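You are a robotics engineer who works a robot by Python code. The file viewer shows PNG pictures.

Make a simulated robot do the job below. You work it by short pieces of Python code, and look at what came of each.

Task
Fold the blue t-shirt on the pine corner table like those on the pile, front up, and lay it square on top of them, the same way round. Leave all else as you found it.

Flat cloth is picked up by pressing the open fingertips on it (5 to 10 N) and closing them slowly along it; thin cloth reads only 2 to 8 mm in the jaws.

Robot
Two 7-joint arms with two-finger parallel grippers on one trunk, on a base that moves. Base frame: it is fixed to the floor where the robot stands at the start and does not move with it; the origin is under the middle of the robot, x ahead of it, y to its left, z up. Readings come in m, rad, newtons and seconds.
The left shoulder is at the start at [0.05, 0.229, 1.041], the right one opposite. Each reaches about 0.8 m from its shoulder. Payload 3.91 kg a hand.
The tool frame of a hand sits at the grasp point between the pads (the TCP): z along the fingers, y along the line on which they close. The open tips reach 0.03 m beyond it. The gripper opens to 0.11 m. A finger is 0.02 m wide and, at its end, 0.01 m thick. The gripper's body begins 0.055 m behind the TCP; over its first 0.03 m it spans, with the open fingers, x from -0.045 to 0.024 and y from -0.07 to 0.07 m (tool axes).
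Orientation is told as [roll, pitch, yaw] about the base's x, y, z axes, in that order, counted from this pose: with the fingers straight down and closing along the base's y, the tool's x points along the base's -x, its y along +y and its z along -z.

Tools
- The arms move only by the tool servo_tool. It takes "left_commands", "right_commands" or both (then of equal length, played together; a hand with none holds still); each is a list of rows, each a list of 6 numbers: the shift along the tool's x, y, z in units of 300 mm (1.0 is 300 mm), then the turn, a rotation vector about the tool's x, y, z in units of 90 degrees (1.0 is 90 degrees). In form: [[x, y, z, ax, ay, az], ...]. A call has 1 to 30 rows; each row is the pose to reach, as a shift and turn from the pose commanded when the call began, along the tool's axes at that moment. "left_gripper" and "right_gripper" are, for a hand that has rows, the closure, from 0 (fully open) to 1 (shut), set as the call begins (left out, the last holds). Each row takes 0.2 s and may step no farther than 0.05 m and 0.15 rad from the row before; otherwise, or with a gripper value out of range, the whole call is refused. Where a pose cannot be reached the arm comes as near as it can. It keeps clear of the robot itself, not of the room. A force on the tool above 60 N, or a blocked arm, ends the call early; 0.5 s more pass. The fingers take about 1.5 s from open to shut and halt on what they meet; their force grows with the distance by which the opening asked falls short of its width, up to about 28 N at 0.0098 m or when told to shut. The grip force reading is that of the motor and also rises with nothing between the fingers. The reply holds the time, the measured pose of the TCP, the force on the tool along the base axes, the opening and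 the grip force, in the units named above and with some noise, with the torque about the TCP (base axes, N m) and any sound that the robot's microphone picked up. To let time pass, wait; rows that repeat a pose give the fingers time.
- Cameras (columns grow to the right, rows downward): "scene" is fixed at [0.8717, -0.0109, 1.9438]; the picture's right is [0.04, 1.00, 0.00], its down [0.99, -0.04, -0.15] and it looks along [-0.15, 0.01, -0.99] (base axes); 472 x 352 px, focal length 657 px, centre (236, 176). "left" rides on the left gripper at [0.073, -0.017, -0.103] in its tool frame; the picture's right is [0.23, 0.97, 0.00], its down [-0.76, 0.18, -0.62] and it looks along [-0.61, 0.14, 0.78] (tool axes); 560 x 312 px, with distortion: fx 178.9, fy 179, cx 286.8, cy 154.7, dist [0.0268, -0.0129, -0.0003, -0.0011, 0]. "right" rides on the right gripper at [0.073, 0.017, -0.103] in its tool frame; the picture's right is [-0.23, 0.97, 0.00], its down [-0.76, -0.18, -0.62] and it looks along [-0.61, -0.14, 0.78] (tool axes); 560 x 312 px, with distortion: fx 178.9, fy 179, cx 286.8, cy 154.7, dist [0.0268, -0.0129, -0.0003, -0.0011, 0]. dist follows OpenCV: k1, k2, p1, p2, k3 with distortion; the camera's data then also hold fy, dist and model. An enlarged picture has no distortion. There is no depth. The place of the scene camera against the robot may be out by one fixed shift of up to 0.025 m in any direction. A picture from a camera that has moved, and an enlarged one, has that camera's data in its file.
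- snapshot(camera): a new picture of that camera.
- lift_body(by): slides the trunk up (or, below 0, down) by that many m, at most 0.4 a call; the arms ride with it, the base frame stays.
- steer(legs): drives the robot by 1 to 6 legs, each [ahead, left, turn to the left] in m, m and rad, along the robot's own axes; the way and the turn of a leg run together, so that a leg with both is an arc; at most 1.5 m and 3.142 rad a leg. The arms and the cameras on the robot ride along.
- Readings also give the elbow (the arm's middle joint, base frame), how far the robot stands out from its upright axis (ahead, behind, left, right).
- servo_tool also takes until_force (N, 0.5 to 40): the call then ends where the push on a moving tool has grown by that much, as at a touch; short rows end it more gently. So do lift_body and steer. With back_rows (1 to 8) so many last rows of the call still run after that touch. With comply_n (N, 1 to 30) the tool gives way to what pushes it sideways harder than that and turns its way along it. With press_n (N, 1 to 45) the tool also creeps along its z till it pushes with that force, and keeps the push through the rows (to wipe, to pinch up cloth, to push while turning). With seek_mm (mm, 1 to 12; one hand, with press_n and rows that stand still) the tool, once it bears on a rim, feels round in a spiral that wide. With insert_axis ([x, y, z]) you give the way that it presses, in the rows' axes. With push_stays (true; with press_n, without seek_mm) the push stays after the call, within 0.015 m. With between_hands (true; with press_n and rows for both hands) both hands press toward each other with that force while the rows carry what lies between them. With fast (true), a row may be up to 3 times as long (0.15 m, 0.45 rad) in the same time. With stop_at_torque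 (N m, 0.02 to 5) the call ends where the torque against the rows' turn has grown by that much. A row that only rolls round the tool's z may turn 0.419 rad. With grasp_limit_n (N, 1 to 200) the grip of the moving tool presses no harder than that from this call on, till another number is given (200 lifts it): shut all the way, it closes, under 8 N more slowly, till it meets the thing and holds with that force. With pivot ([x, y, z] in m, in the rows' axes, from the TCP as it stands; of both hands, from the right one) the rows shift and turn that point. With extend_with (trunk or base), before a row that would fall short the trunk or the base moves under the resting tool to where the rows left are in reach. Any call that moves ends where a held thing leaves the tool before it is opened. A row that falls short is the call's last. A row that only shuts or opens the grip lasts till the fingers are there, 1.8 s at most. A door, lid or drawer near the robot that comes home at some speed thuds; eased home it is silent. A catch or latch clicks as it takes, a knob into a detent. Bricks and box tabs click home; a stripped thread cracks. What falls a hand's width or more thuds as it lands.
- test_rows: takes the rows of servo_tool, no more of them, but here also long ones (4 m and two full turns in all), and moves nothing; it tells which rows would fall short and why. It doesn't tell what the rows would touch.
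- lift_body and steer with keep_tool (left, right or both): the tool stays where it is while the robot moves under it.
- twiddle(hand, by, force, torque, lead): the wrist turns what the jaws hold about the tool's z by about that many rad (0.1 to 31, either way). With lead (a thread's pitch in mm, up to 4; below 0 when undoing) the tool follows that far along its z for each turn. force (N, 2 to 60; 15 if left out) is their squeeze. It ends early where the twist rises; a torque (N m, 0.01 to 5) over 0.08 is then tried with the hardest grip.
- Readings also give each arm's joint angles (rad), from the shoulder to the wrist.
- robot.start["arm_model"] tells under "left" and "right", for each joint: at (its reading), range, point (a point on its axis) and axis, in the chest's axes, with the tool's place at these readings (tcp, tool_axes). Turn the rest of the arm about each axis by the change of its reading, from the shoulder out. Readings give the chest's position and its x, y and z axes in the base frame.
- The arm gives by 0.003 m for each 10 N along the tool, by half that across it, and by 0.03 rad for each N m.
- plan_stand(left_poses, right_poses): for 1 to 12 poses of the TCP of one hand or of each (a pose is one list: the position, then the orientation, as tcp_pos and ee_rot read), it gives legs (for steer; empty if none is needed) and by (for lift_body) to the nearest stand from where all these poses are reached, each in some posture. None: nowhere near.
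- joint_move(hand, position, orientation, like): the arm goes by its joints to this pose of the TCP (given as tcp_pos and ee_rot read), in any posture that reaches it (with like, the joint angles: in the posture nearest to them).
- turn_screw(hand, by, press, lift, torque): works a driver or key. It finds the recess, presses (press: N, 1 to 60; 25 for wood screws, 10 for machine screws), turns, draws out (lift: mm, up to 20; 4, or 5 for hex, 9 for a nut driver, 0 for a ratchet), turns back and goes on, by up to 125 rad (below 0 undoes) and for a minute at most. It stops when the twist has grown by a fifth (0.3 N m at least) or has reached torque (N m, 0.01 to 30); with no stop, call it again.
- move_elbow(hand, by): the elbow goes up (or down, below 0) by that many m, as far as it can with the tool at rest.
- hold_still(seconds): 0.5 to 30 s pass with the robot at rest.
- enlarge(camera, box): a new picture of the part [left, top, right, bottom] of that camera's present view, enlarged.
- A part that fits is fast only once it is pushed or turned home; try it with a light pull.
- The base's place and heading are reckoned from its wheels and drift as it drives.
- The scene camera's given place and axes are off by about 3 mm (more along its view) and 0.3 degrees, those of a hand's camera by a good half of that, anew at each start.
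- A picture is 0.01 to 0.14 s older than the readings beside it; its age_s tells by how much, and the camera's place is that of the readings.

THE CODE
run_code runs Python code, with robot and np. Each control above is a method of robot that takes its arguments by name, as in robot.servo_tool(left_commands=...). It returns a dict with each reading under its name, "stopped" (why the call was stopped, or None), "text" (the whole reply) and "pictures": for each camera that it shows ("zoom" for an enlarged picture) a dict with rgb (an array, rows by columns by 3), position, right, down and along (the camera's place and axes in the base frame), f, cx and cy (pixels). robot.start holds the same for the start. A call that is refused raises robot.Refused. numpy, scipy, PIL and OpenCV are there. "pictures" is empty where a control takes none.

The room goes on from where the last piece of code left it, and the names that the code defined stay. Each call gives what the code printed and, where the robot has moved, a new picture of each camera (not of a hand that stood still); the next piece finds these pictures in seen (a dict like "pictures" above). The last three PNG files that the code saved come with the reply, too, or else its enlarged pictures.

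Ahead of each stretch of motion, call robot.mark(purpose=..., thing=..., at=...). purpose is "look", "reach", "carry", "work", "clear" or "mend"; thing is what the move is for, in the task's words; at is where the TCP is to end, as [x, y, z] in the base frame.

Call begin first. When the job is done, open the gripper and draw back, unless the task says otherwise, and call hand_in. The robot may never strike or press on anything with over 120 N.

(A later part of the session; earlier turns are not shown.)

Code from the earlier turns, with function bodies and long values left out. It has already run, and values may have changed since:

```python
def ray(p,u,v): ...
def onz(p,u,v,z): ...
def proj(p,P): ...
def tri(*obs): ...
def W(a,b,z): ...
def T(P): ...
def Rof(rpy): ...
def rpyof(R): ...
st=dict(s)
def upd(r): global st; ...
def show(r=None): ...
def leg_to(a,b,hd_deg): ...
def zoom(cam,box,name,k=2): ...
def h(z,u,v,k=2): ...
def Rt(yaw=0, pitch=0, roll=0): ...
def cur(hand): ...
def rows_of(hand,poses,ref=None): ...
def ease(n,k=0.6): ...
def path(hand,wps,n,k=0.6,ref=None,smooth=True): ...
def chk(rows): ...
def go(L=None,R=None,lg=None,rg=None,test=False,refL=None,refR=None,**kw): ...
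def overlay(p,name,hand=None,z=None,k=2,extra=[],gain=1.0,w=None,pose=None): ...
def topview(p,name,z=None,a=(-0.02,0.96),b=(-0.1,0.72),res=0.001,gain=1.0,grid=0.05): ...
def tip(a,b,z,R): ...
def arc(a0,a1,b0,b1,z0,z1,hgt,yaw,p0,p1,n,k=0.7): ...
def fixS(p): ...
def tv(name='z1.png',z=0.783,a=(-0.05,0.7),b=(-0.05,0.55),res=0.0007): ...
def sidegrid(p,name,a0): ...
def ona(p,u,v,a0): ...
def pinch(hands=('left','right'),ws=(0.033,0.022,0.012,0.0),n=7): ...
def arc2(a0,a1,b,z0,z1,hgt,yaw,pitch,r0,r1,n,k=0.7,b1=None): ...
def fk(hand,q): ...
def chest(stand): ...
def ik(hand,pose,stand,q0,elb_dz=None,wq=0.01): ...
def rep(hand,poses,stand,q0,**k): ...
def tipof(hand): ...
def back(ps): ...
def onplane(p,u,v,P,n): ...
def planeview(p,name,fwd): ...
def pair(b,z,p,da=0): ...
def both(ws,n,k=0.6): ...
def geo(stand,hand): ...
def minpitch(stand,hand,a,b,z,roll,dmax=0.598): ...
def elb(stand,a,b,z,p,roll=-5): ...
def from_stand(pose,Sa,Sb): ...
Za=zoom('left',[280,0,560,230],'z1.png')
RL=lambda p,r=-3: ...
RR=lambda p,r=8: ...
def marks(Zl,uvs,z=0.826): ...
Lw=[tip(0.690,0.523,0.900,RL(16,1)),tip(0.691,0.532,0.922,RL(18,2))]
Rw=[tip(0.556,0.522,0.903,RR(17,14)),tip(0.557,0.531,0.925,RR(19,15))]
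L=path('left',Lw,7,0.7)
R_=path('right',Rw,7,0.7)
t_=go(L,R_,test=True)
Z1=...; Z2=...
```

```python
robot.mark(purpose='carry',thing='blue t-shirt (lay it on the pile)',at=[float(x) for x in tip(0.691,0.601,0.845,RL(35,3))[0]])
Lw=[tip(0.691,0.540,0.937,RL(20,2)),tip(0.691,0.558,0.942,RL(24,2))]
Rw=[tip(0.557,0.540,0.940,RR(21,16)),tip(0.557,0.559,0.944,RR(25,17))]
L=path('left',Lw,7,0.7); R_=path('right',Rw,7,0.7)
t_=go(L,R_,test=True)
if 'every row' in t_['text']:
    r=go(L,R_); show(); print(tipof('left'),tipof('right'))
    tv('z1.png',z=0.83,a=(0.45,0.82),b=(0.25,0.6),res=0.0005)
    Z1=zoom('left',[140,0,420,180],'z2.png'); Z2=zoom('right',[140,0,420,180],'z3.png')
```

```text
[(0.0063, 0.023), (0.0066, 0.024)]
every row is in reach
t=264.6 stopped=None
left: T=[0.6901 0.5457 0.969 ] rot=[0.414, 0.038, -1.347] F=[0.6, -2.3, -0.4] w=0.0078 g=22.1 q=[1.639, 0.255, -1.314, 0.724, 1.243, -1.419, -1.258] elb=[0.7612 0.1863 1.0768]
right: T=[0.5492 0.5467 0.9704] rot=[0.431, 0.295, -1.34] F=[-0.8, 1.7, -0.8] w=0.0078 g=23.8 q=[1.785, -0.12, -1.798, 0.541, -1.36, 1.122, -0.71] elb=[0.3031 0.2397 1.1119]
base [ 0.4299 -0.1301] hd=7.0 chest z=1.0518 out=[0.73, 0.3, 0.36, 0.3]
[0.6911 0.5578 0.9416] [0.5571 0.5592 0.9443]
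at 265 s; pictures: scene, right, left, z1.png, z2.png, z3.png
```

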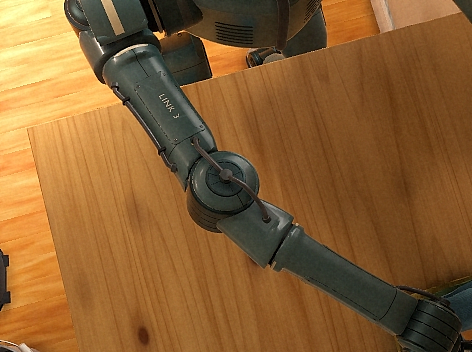

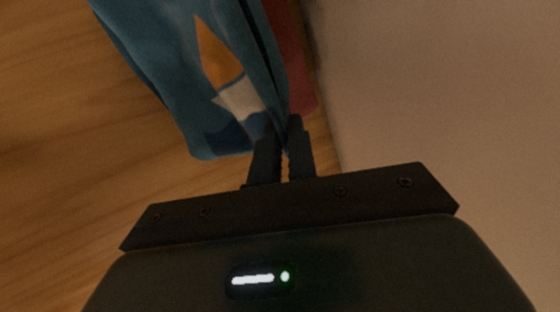

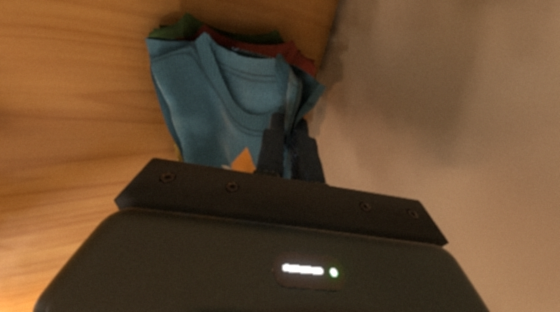

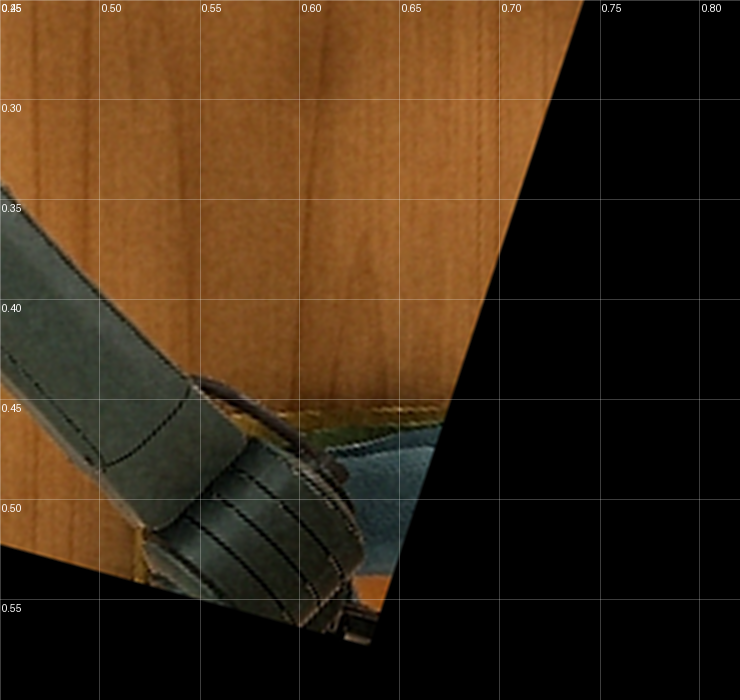

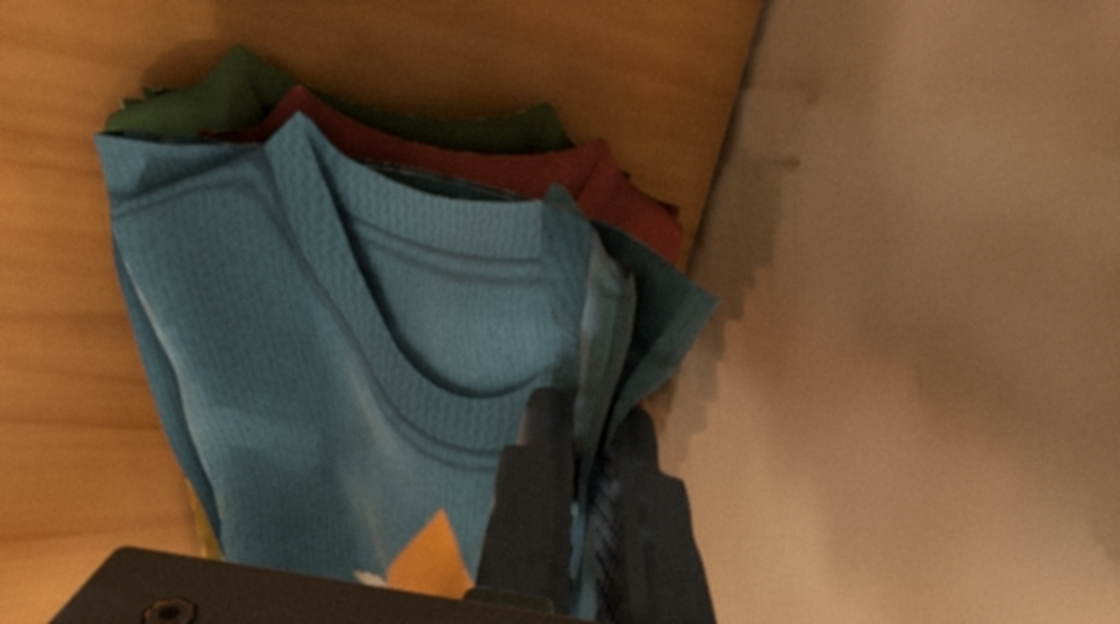

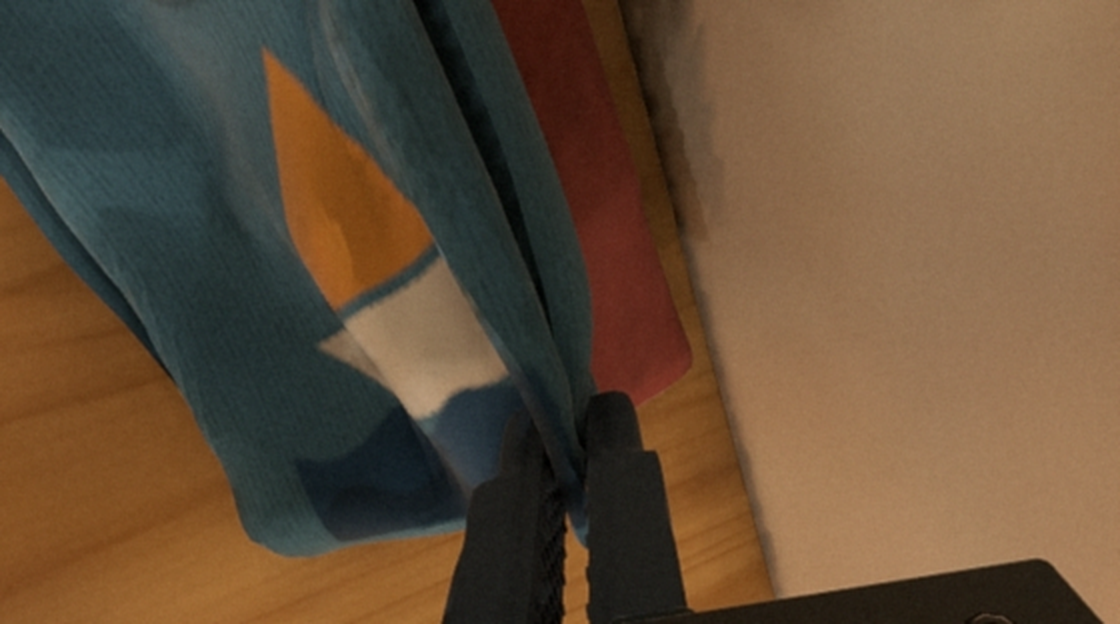

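```python
print('red',marks(Z1,[(299,85),(604,139),(683,228)]),marks(Z2,[(692,360)]))
print('green',marks(Z1,[(238,45),(549,103),(105,128)],0.803))
for nm,Zx,uv,hand in [('collar-half near shoulder',Z1,(111,215),'left'),('hem near corner',Z1,(95,133),'left'),('fold near corner',Z2,(250,540),'right'),('hem half near edge mid',Z2,(100,290),'right')]:
    print(nm,[ (T(onz(*h(Zx,*uv),z)).round(3), round(float(np.hypot(*(T(onz(*h(Zx,*uv),z))-tipof(hand))[1:])),3)) for z in (0.82,0.83,0.845)])
Zs=fixS(zoom('scene',[400,255,472,352],'z1.png'))
Z3=zoom('left',[135,20,235,180],'z2.png')
```

```text
red [array([0.739, 0.507, 0.826]), array([0.741, 0.606, 0.826]), array([0.717, 0.649, 0.826])] [array([0.542, 0.651, 0.826])]
green [array([0.743, 0.493, 0.803]), array([0.747, 0.593, 0.803]), array([0.716, 0.456, 0.803])]
collar-half near shoulder [(array([0.696, 0.455, 0.82 ]), 0.159), (array([0.699, 0.456, 0.83 ]), 0.151), (array([0.703, 0.459, 0.845]), 0.138)]
hem near corner [(array([0.717, 0.455, 0.82 ]), 0.159), (array([0.719, 0.457, 0.83 ]), 0.15), (array([0.721, 0.459, 0.845]), 0.138)]
fold near corner [(array([0.544, 0.45 , 0.82 ]), 0.165), (array([0.546, 0.453, 0.83 ]), 0.156), (array([0.549, 0.457, 0.845]), 0.143)]
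hem half near edge mid [(array([0.642, 0.45 , 0.82 ]), 0.165), (array([0.64 , 0.453, 0.83 ]), 0.156), (array([0.637, 0.457, 0.845]), 0.143)]
at 265 s; pictures: z1.png, z2.png
```

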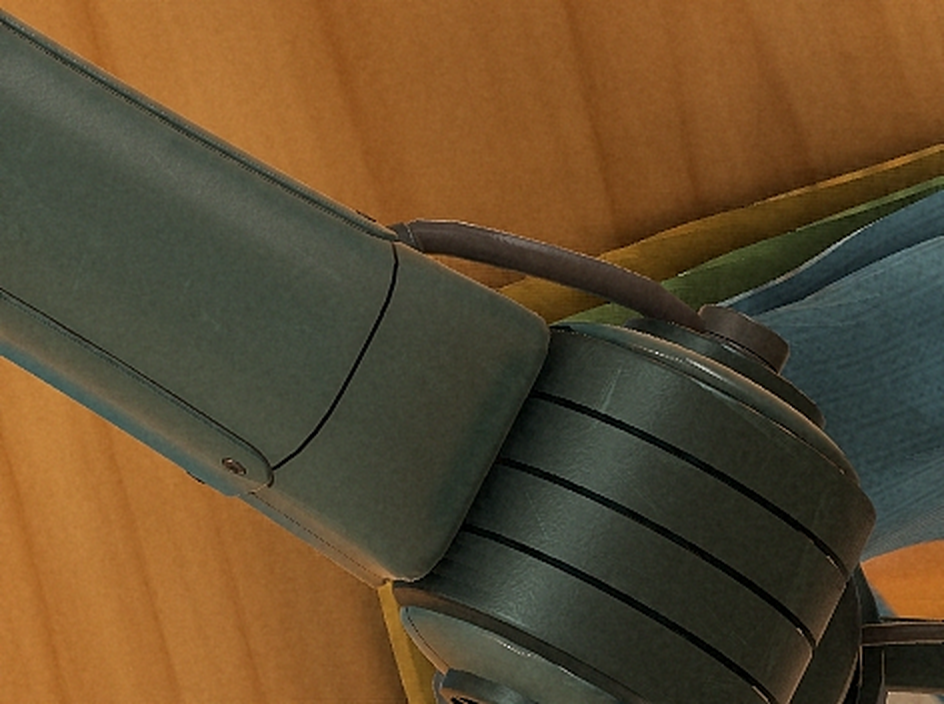

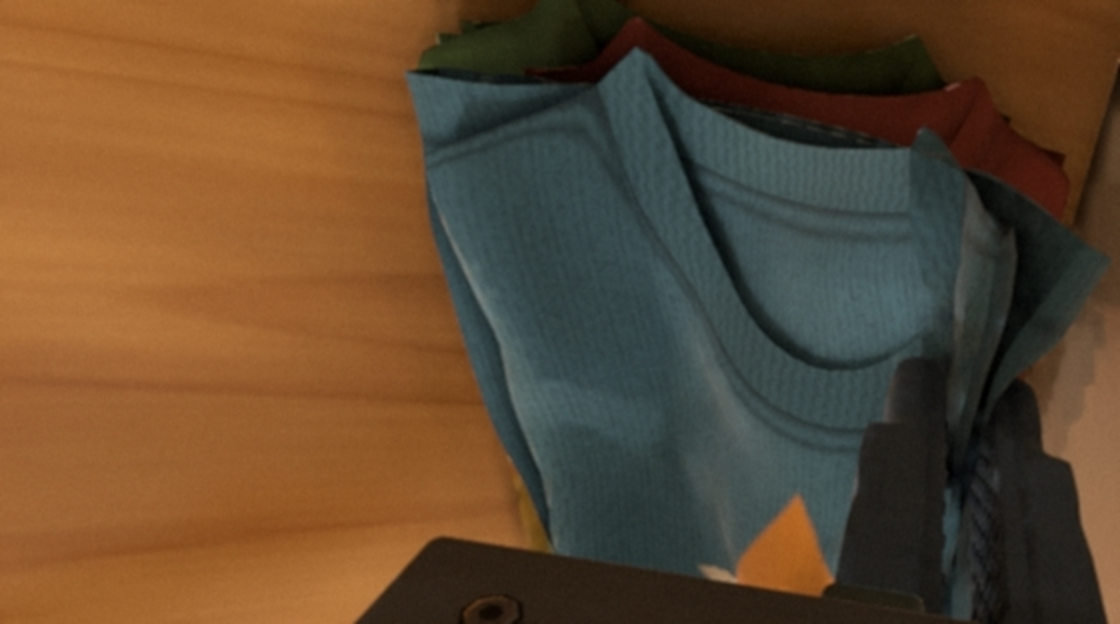

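```python
Lw=[tip(0.691,0.580,0.915,RL(28,2)),tip(0.691,0.595,0.882,RL(32,2)),tip(0.691,0.600,0.858,RL(33,2))]
Rw=[tip(0.557,0.582,0.918,RR(30,17)),tip(0.557,0.597,0.885,RR(34,16)),tip(0.557,0.602,0.862,RR(36,16))]
L=path('left',Lw,12,0.7); R_=path('right',Rw,12,0.7)
t_=go(L,R_,test=True)
if 'every row' in t_['text']:
    r=go(L,R_); show(); print(tipof('left'),tipof('right'))
    tv('z1.png',z=0.83,a=(0.45,0.82),b=(0.25,0.6),res=0.0005)
    Z1=zoom('left',[100,0,420,190],'z2.png'); Z2=zoom('right',[100,0,420,190],'z3.png')
```

```text
[(0.0112, 0.022), (0.0111, 0.026)]
every row is in reach
t=268.1 stopped=None
left: T=[0.6903 0.5841 0.8841] rot=[0.581, 0.033, -1.34] F=[0.9, -1.7, 1.1] w=0.0078 g=21.9 q=[1.485, 0.236, -1.363, 0.679, 1.155, -1.08, -1.229] elb=[0.7553 0.1881 1.031 ]
right: T=[0.5507 0.584  0.8866] rot=[0.633, 0.281, -1.342] F=[-0.5, 1.8, 2.6] w=0.0078 g=24.1 q=[1.634, -0.171, -1.955, 0.487, -1.522, 0.826, -0.579] elb=[0.3179 0.2414 1.0641]
base [ 0.4299 -0.1301] hd=7.0 chest z=1.0525 out=[0.77, 0.3, 0.35, 0.3]
[0.6912 0.6005 0.859 ] [0.5574 0.6018 0.8634]
at 268 s; pictures: scene, right, left, z1.png, z2.png, z3.png
```

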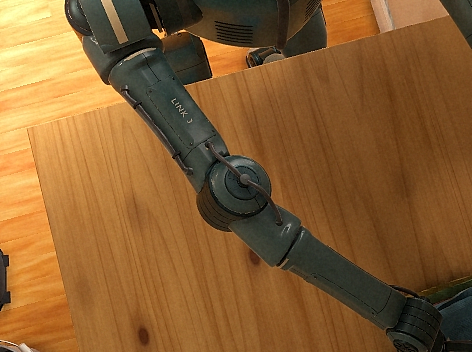

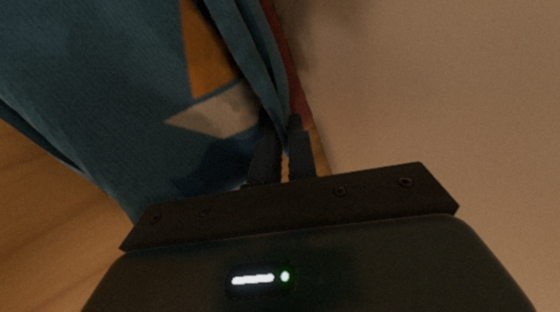

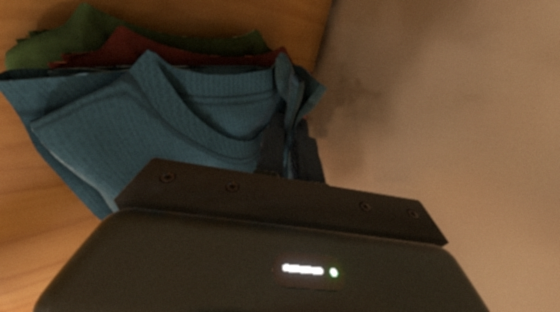

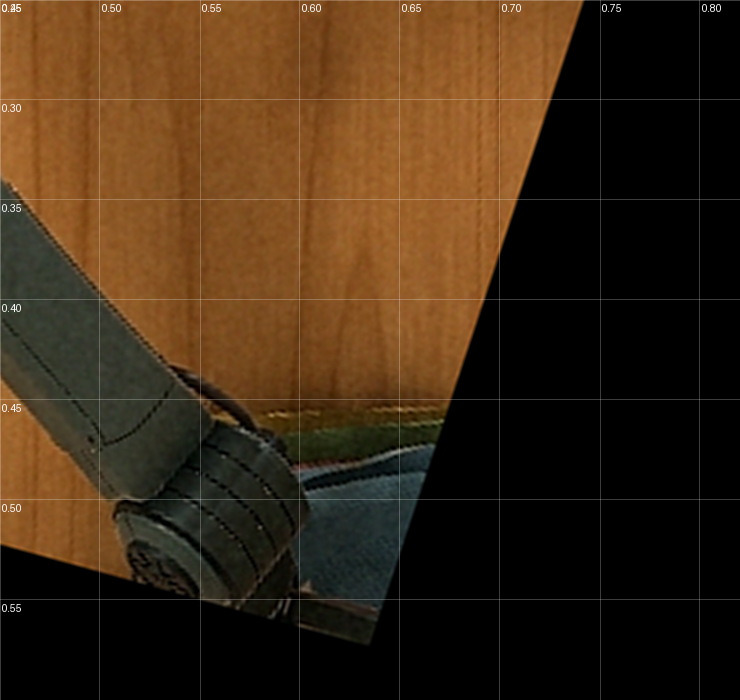

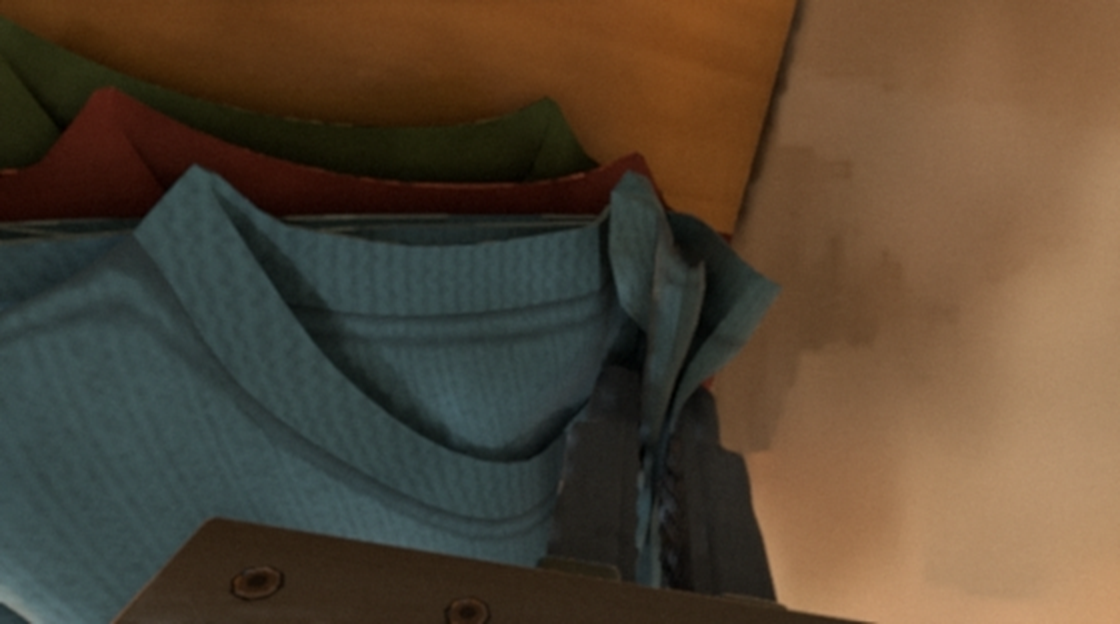

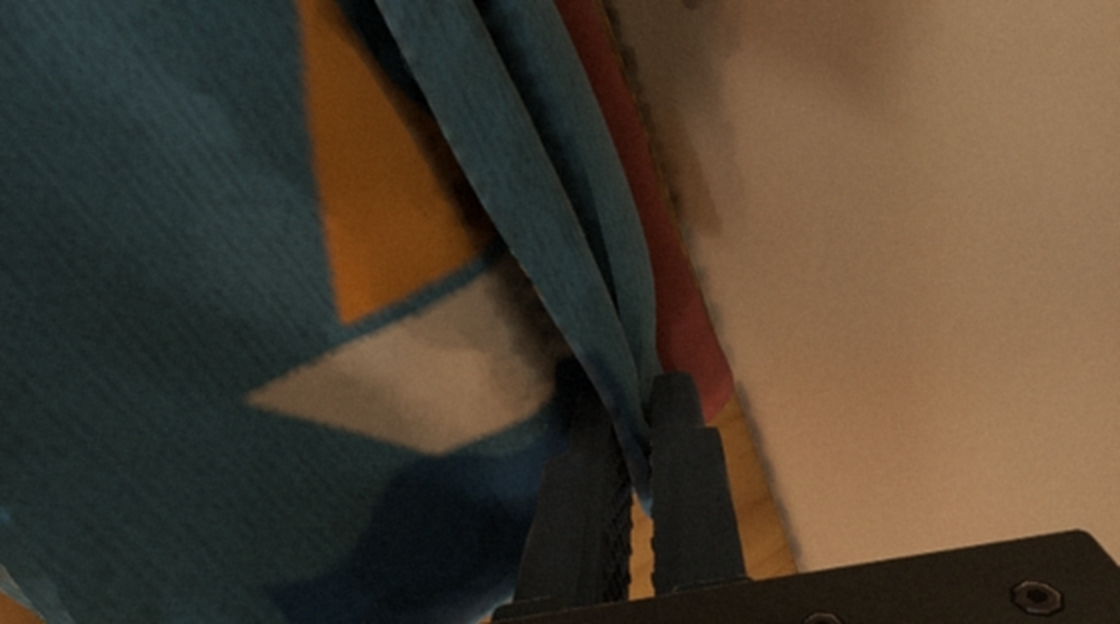

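```python
Z1=zoom('left',[0,0,330,130],'z1.png')
print('red',marks(Z1:=Z1,[(0,0)]))
Zs=fixS(zoom('scene',[380,255,472,352],'z2.png'))
Z2=zoom('right',[0,0,340,230],'z3.png')
print(st['left_moment'],st['right_moment'])
```

```text
red [array([0.753, 0.471, 0.826])]
[-0.12, -0.01, -0.06] [0.03, 0.01, 0.06]
at 268 s; pictures: z1.png, z2.png, z3.png
```

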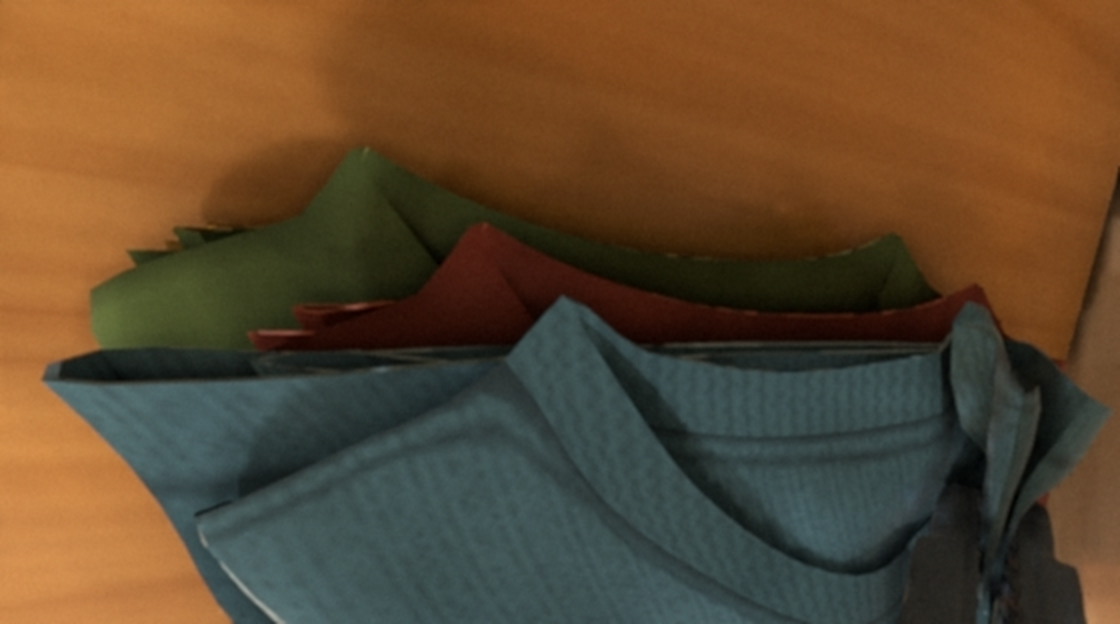

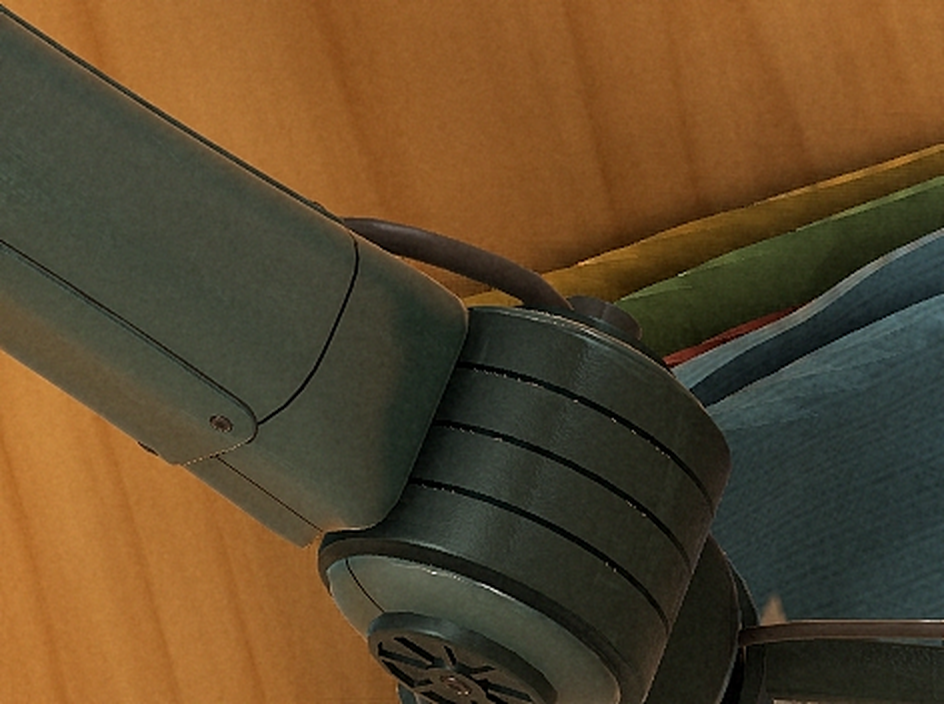

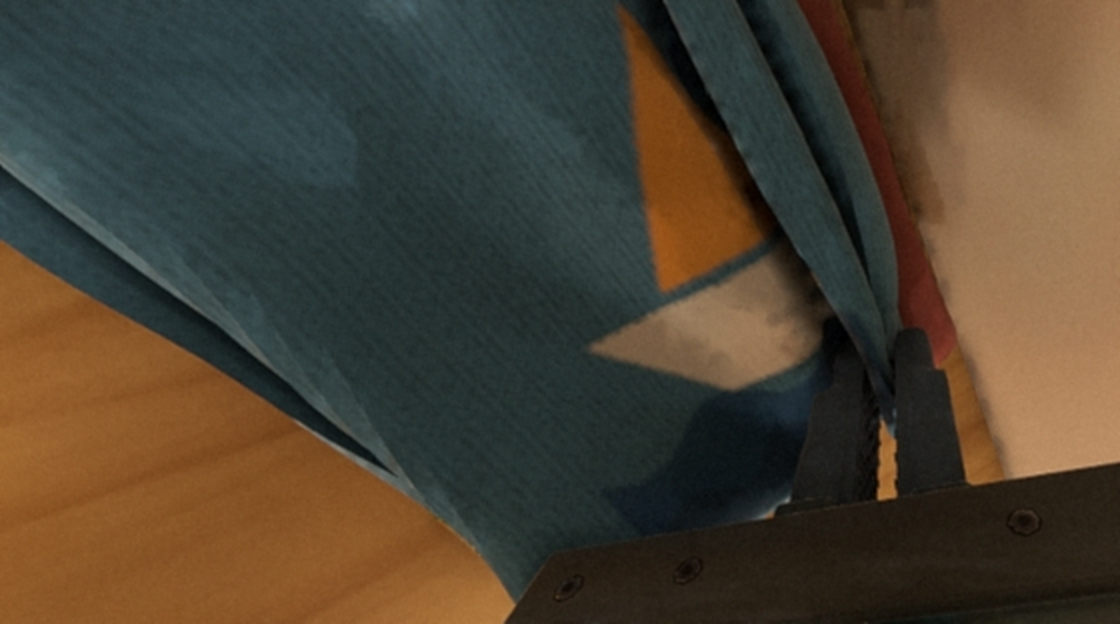

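```python
print('red',marks(Z1,[(485,223),(978,285),(250,335)]))
print('green',marks(Z1,[(365,148),(897,234),(92,300)],0.803))
print('hem corner',[marks(Z1,[(43,378)],z) for z in (0.835,0.845,0.855)])
print('shoulder',[marks(Z1,[(198,515)],z) for z in (0.845,0.855,0.865)])
print('blue collar tip',[marks(Z1,[(563,296)],z) for z in (0.845,0.855,0.865)])
Zb0=Z1; Zs0=Zs
L=path('left',[tip(0.691,0.593,0.8575,RL(32,2))],4,0.7); R_=path('right',[tip(0.557,0.5945,0.8625,RR(35,16))],4,0.7)
robot.mark(purpose='mend',thing='red t-shirt on the pile (ease it back square, with the blue one on it)',at=[float(x) for x in tip(0.691,0.586,0.858,RL(31,2))[0]])
r=go(L,R_); show(); print(tipof('left'),tipof('right'))
Z1=zoom('left',[0,0,330,130],'z1.png')
Zs=fixS(zoom('scene',[380,255,472,352],'z2.png'))
```

```text
red [array([0.739, 0.508, 0.826]), array([0.742, 0.606, 0.826]), array([0.719, 0.476, 0.826])]
green [array([0.744, 0.494, 0.803]), array([0.747, 0.594, 0.803]), array([0.717, 0.455, 0.803])]
hem corner [[array([0.715, 0.459, 0.835])], [array([0.719, 0.463, 0.845])], [array([0.722, 0.467, 0.855])]]
shoulder [[array([0.7  , 0.467, 0.845])], [array([0.705, 0.471, 0.855])], [array([0.71 , 0.475, 0.865])]]
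blue collar tip [[array([0.733, 0.516, 0.845])], [array([0.736, 0.516, 0.855])], [array([0.738, 0.516, 0.865])]]
t=269.3 stopped=None
left: T=[0.69   0.5772 0.8831] rot=[0.562, 0.033, -1.342] F=[2.3, -2.3, 1.6] w=0.0078 g=22.0 q=[1.482, 0.258, -1.363, 0.726, 1.155, -1.108, -1.21] elb=[0.7622 0.1857 1.0299]
right: T=[0.55   0.5781 0.8862] rot=[0.618, 0.283, -1.344] F=[0.6, 2.6, 3.5] w=0.0074 g=23.3 q=[1.649, -0.143, -1.962, 0.555, -1.529, 0.833, -0.541] elb=[0.3104 0.2438 1.0689]
base [ 0.4299 -0.1301] hd=7.0 chest z=1.0525 out=[0.76, 0.3, 0.36, 0.3]
[0.6909 0.5932 0.8577] [0.5568 0.5955 0.8627]
at 269 s; pictures: scene, right, left, z1.png, z2.png
```

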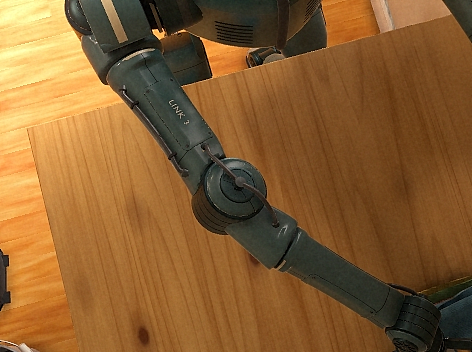

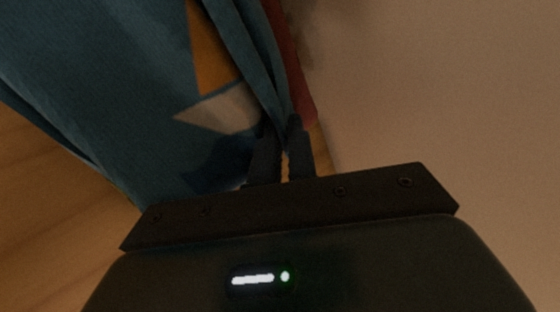

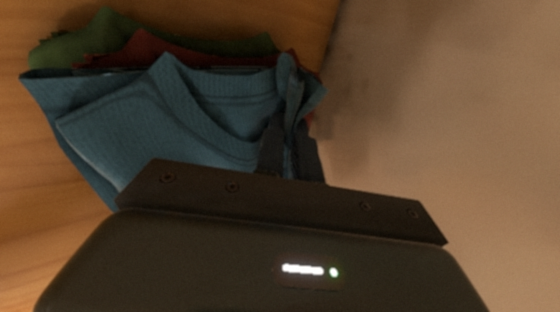

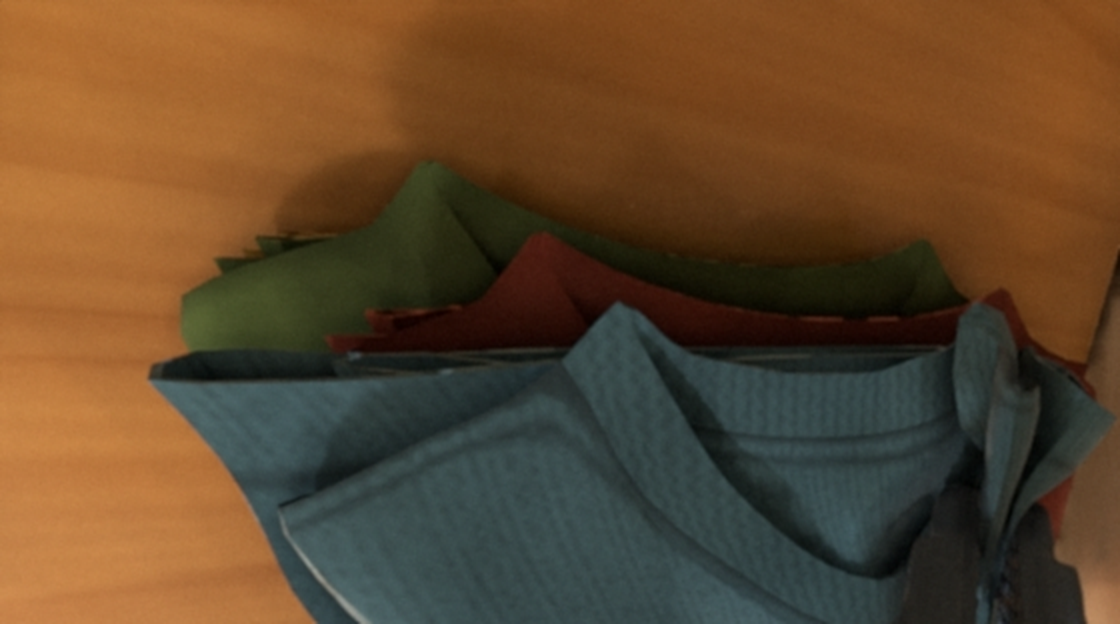

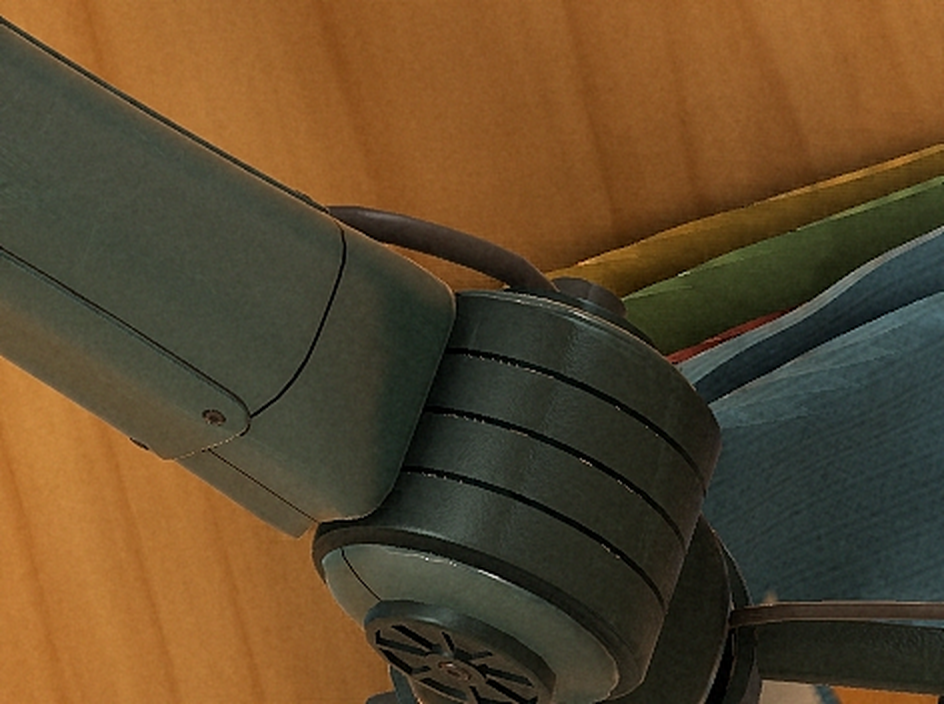

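```python
print('red',marks(Z1,[(541,233),(1000,289)]),'green',marks(Z1,[(430,162),(925,240)],0.803))
L=path('left',[tip(0.691,0.610,0.867,RL(36,2))],4,0.3); R_=path('right',[tip(0.557,0.611,0.873,RR(39,18))],4,0.3)
t_=go(L,R_,test=True)
if 'every row' in t_['text']:
    robot.mark(purpose='clear',thing='blue t-shirt (let go and smooth its far edge)',at=[float(x) for x in tip(0.691,0.645,0.872,RL(47,2))[0]])
    r=go(L,R_,lg=0.03,rg=0.03); show(); print(tipof('left'),tipof('right'))
    Z1=zoom('left',[100,0,420,190],'z2.png'); Z2=zoom('right',[100,0,420,190],'z3.png')
```

```text
red [array([0.738, 0.508, 0.826]), array([0.741, 0.604, 0.826])] green [array([0.743, 0.494, 0.803]), array([0.747, 0.593, 0.803])]
[(0.0048, 0.019), (0.0047, 0.02)]
every row is in reach
t=270.7 stopped=None
left: T=[0.6909 0.5923 0.8899] rot=[0.624, 0.036, -1.337] F=[-0.1, 0.2, 0.0] w=0.0296 g=0.0 q=[1.487, 0.227, -1.356, 0.663, 1.131, -1.042, -1.225] elb=[0.7532 0.1886 1.031 ]
right: T=[0.5491 0.5922 0.8938] rot=[0.67, 0.307, -1.342] F=[-0.5, -0.5, 0.6] w=0.0296 g=0.1 q=[1.637, -0.164, -1.958, 0.489, -1.538, 0.787, -0.557] elb=[0.3159 0.242  1.0651]
base [ 0.4299 -0.1301] hd=7.0 chest z=1.0525 out=[0.79, 0.3, 0.35, 0.3]
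[0.6919 0.6098 0.8656] [0.5562 0.6108 0.8714]
at 271 s; pictures: scene, right, left, z2.png, z3.png
```

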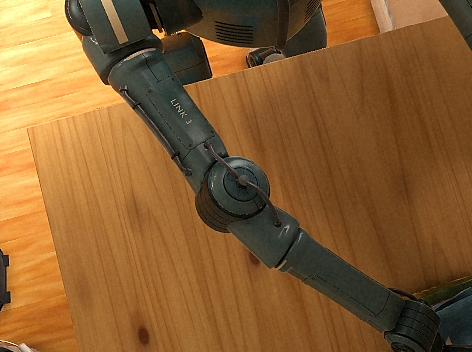

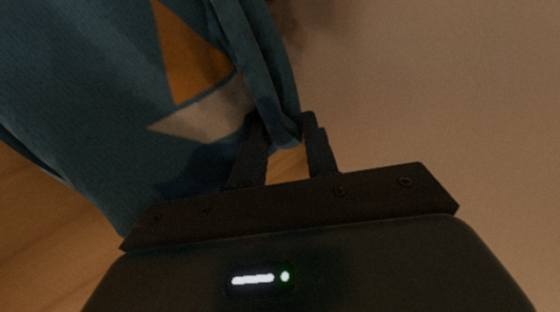

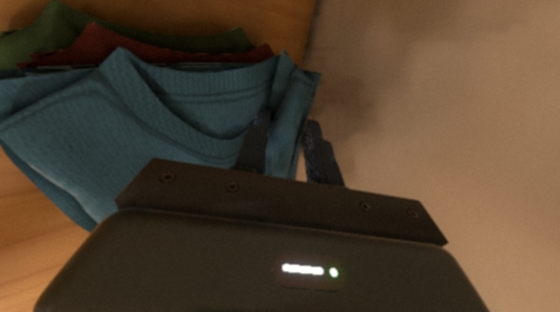

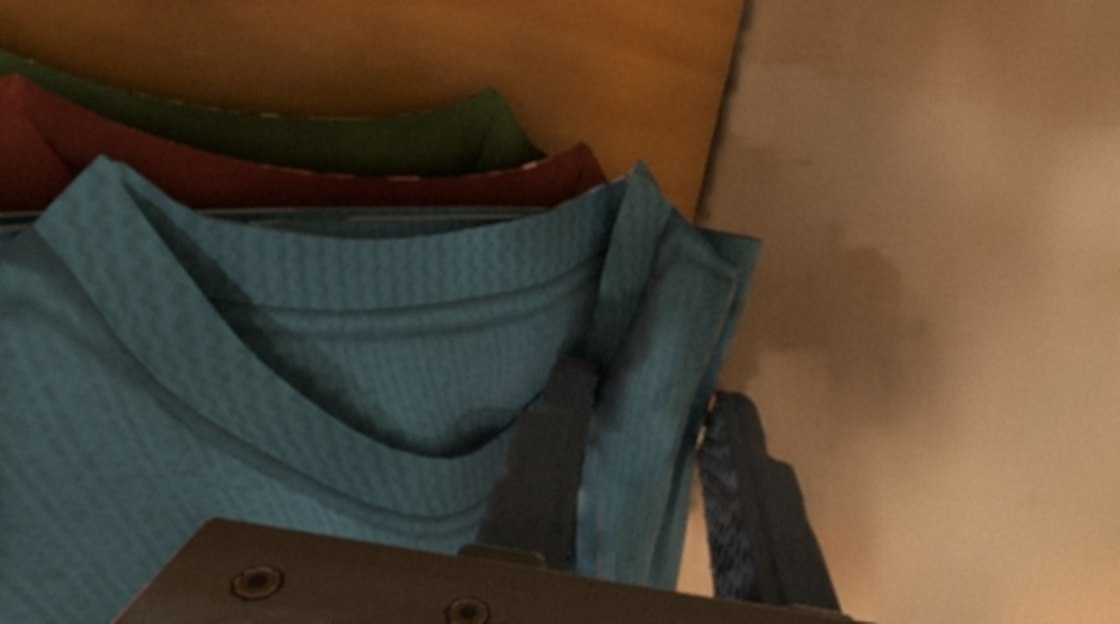

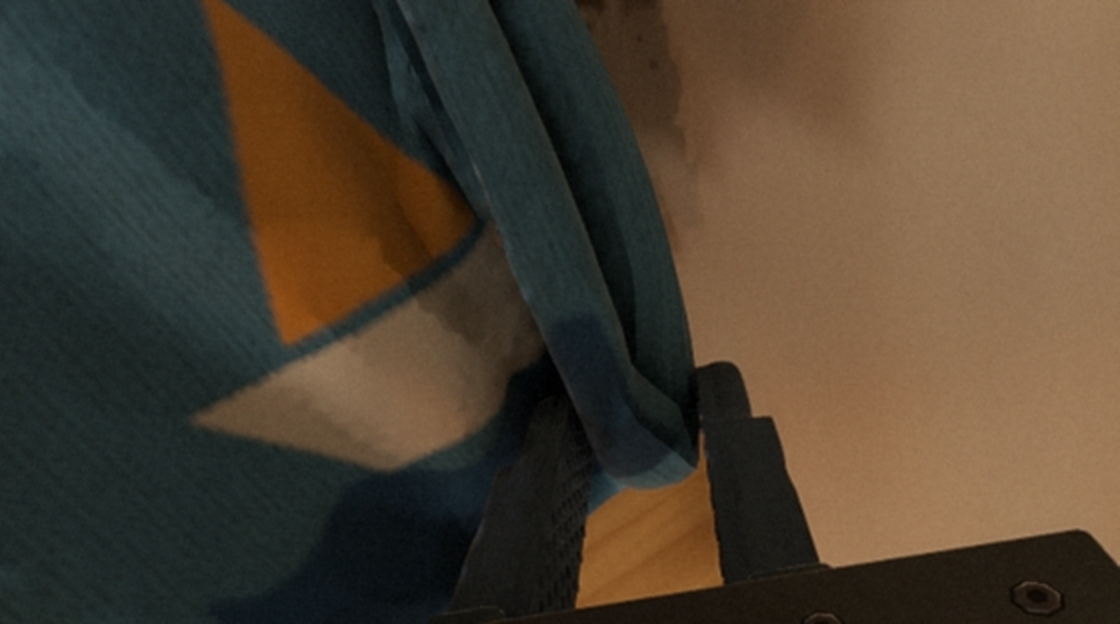

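```python
Lw=[tip(0.691,0.626,0.869,RL(42,2)),tip(0.692,0.640,0.876,RL(47,3)),tip(0.692,0.630,0.905,RL(44,3)),tip(0.692,0.590,0.935,RL(33,2))]
Rw=[tip(0.557,0.626,0.875,RR(45,22)),tip(0.556,0.638,0.882,RR(49,27)),tip(0.554,0.628,0.910,RR(45,25)),tip(0.552,0.588,0.938,RR(33,18))]
L=path('left',Lw,16,0.4); R_=path('right',Rw,16,0.4)
t_=go(L,R_,test=True)
if 'every row' in t_['text']:
    r=go(L,R_); show(); print(tipof('left'),tipof('right'))
    tv('z1.png',z=0.84,a=(0.45,0.82),b=(0.25,0.6),res=0.0005)
    Z1=zoom('left',[60,0,400,200],'z2.png'); Z2=zoom('right',[60,0,400,200],'z3.png')
```

```text
[(0.0149, 0.035), (0.0175, 0.044)]
every row is in reach
t=274.4 stopped=None
left: T=[0.6913 0.5737 0.9605] rot=[0.576, 0.036, -1.349] F=[0.2, 0.2, -0.6] w=0.0296 g=0.1 q=[1.592, 0.267, -1.302, 0.747, 1.162, -1.236, -1.239] elb=[0.7641 0.1851 1.0642]
right: T=[0.5442 0.5711 0.9623] rot=[0.581, 0.323, -1.34] F=[-0.1, -0.1, -0.4] w=0.0296 g=0.0 q=[1.778, -0.08, -1.878, 0.628, -1.449, 0.944, -0.59] elb=[0.2907 0.2443 1.1099]
base [ 0.4299 -0.1301] hd=7.0 chest z=1.0525 out=[0.77, 0.3, 0.36, 0.3]
[0.6921 0.5901 0.9354] [0.5522 0.5876 0.9385]
at 274 s; pictures: scene, right, left, z1.png, z2.png, z3.png
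```

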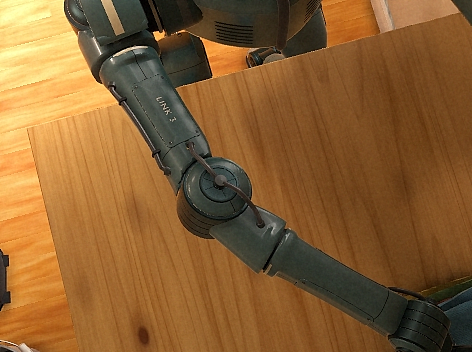

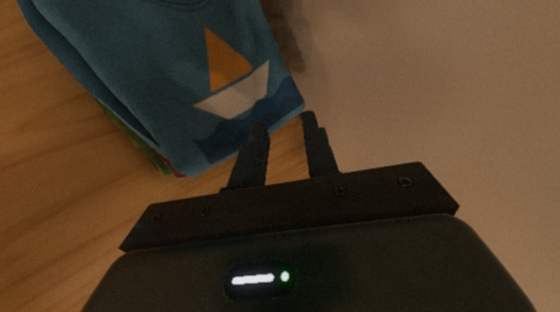

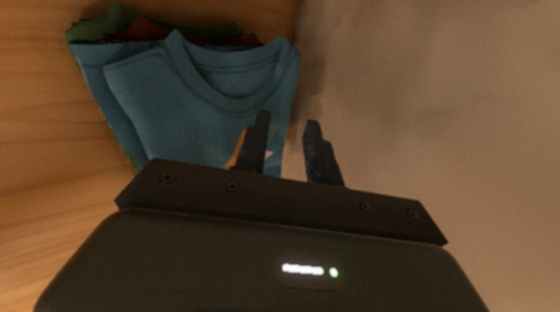

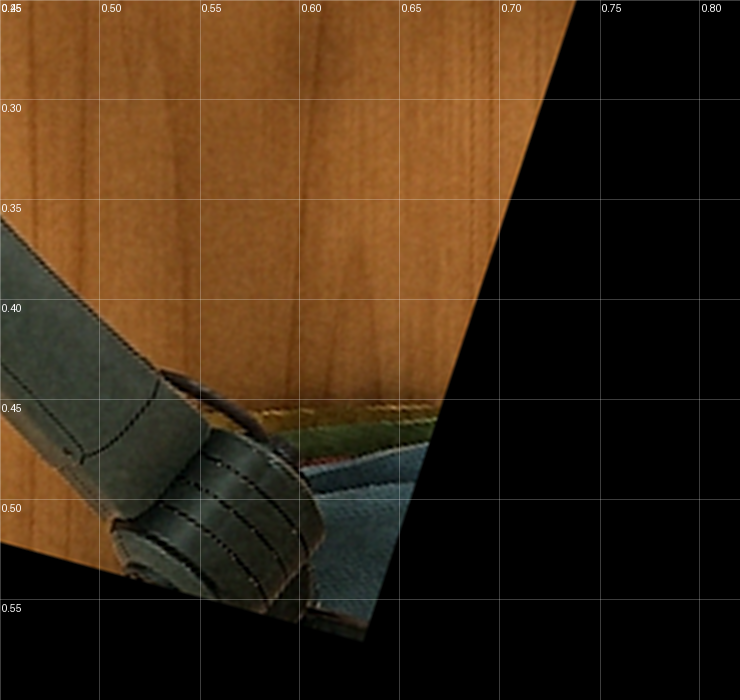

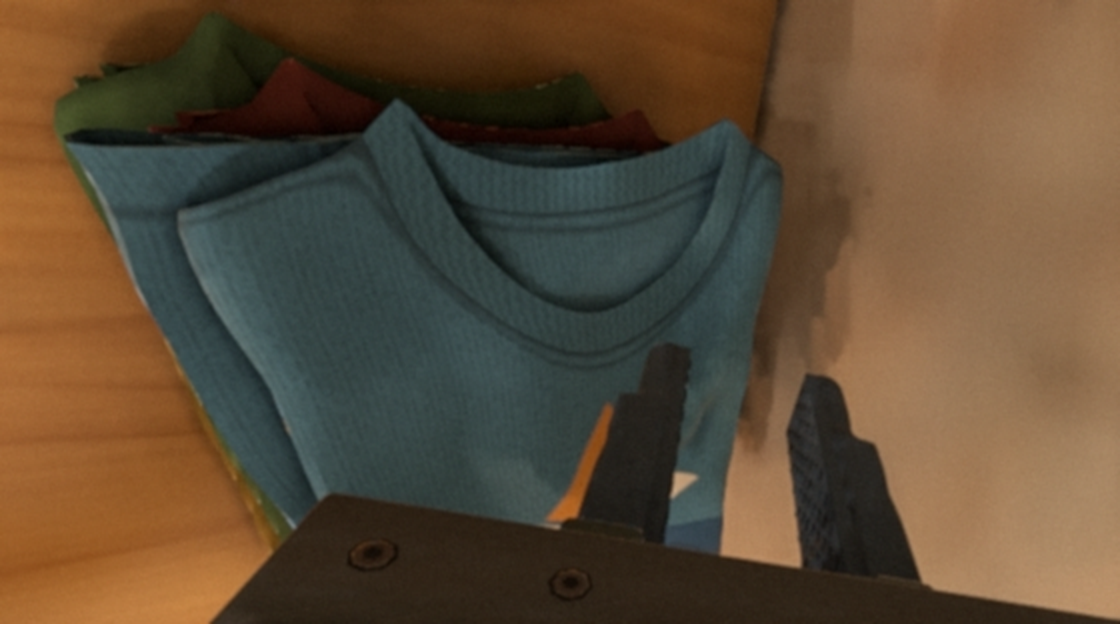

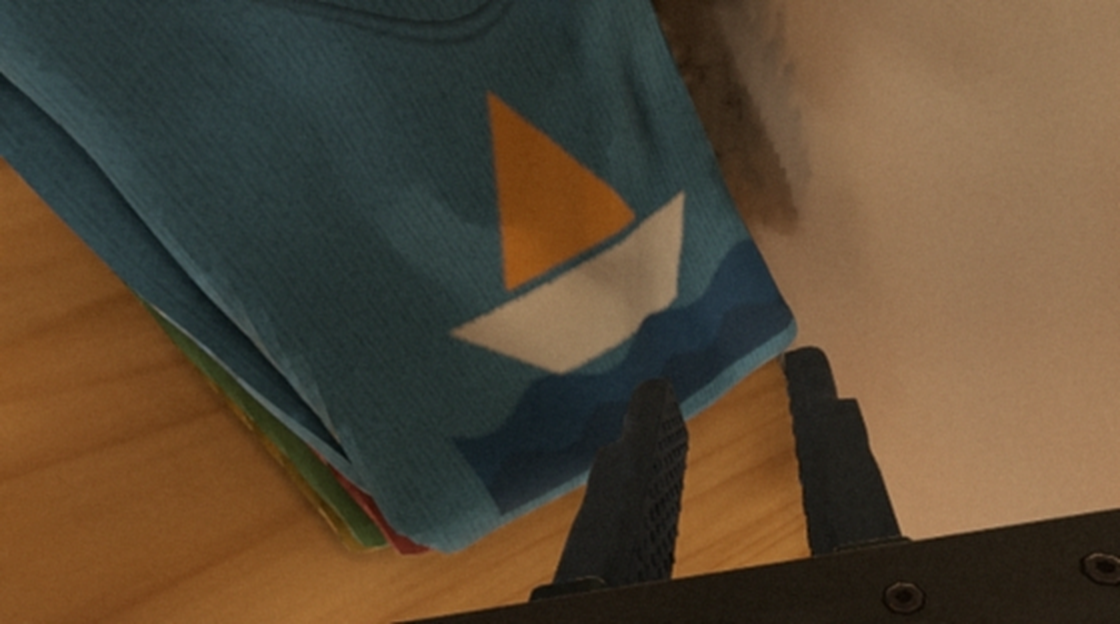

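```python
pl=robot.snapshot(camera='left')['pictures']['left']; pr=robot.snapshot(camera='right')['pictures']['right']
print('red',marks(Z1,[(292,57),(640,110),(152,130)]),'green',marks(Z1,[(213,13),(578,73),(57,100)],0.803))
for nm,uv in [('hem near corner',(65,138)),('near shoulder',(180,213)),('near collar tip',(397,98)),('far collar tip',(728,120)),('far shoulder',(781,168))]:
    print(nm,[marks(Z1,[uv],z)[0] for z in (0.835,0.845,0.855)])
for nm,uv in [('fold near corner',(430,550)),('fold far corner',(797,330)),('far edge',(655,10)),('near edge',(5,162))]:
    print(nm,[marks(Z2,[uv],z)[0] for z in (0.835,0.845,0.855)])
print('red corner',marks(Z2,[(400,552)],0.82),'green corner',marks(Z2,[(362,548)],0.80))
X,e=tri(h(Z1,612,405),h(Z2,490,92)); print('sail tip',T(X).round(3),e)
X,e=tri(h(Z1,697,475),h(Z2,685,192)); print('white far',T(X).round(3),e)
topview(pl,'z1.png',z=0.85,a=(0.48,0.82),b=(0.40,0.72),res=0.0004,gain=1.6,grid=0.025)
topview(pr,'z2.png',z=0.85,a=(0.48,0.82),b=(0.40,0.72),res=0.0004,gain=1.8,grid=0.025)
```

```text
red [array([0.739, 0.508, 0.826]), array([0.741, 0.607, 0.826]), array([0.718, 0.476, 0.826])] green [array([0.743, 0.494, 0.803]), array([0.747, 0.593, 0.803]), array([0.718, 0.457, 0.803])]
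hem near corner [array([0.717, 0.462, 0.835]), array([0.719, 0.464, 0.845]), array([0.721, 0.466, 0.855])]
near shoulder [array([0.701, 0.477, 0.835]), array([0.704, 0.478, 0.845]), array([0.707, 0.479, 0.855])]
near collar tip [array([0.734, 0.53 , 0.835]), array([0.736, 0.529, 0.845]), array([0.737, 0.528, 0.855])]
far collar tip [array([0.744, 0.638, 0.835]), array([0.745, 0.631, 0.845]), array([0.745, 0.625, 0.855])]
far shoulder [array([0.731, 0.667, 0.835]), array([0.732, 0.659, 0.845]), array([0.734, 0.651, 0.855])]
fold near corner [array([0.533, 0.485, 0.835]), array([0.535, 0.486, 0.845]), array([0.537, 0.488, 0.855])]
fold far corner [array([0.544, 0.673, 0.835]), array([0.546, 0.667, 0.845]), array([0.547, 0.661, 0.855])]
far edge [array([0.683, 0.662, 0.835]), array([0.679, 0.656, 0.845]), array([0.674, 0.651, 0.855])]
near edge [array([0.686, 0.453, 0.835]), array([0.682, 0.456, 0.845]), array([0.678, 0.459, 0.855])]
red corner [array([0.535, 0.473, 0.82 ])] green corner [array([0.541, 0.457, 0.8  ])]
sail tip [0.656 0.578 0.879] [0.0018, 0.0018]
white far [0.612 0.624 0.877] [0.0001, 0.0001]
at 274 s; pictures: z1.png, z2.png
```

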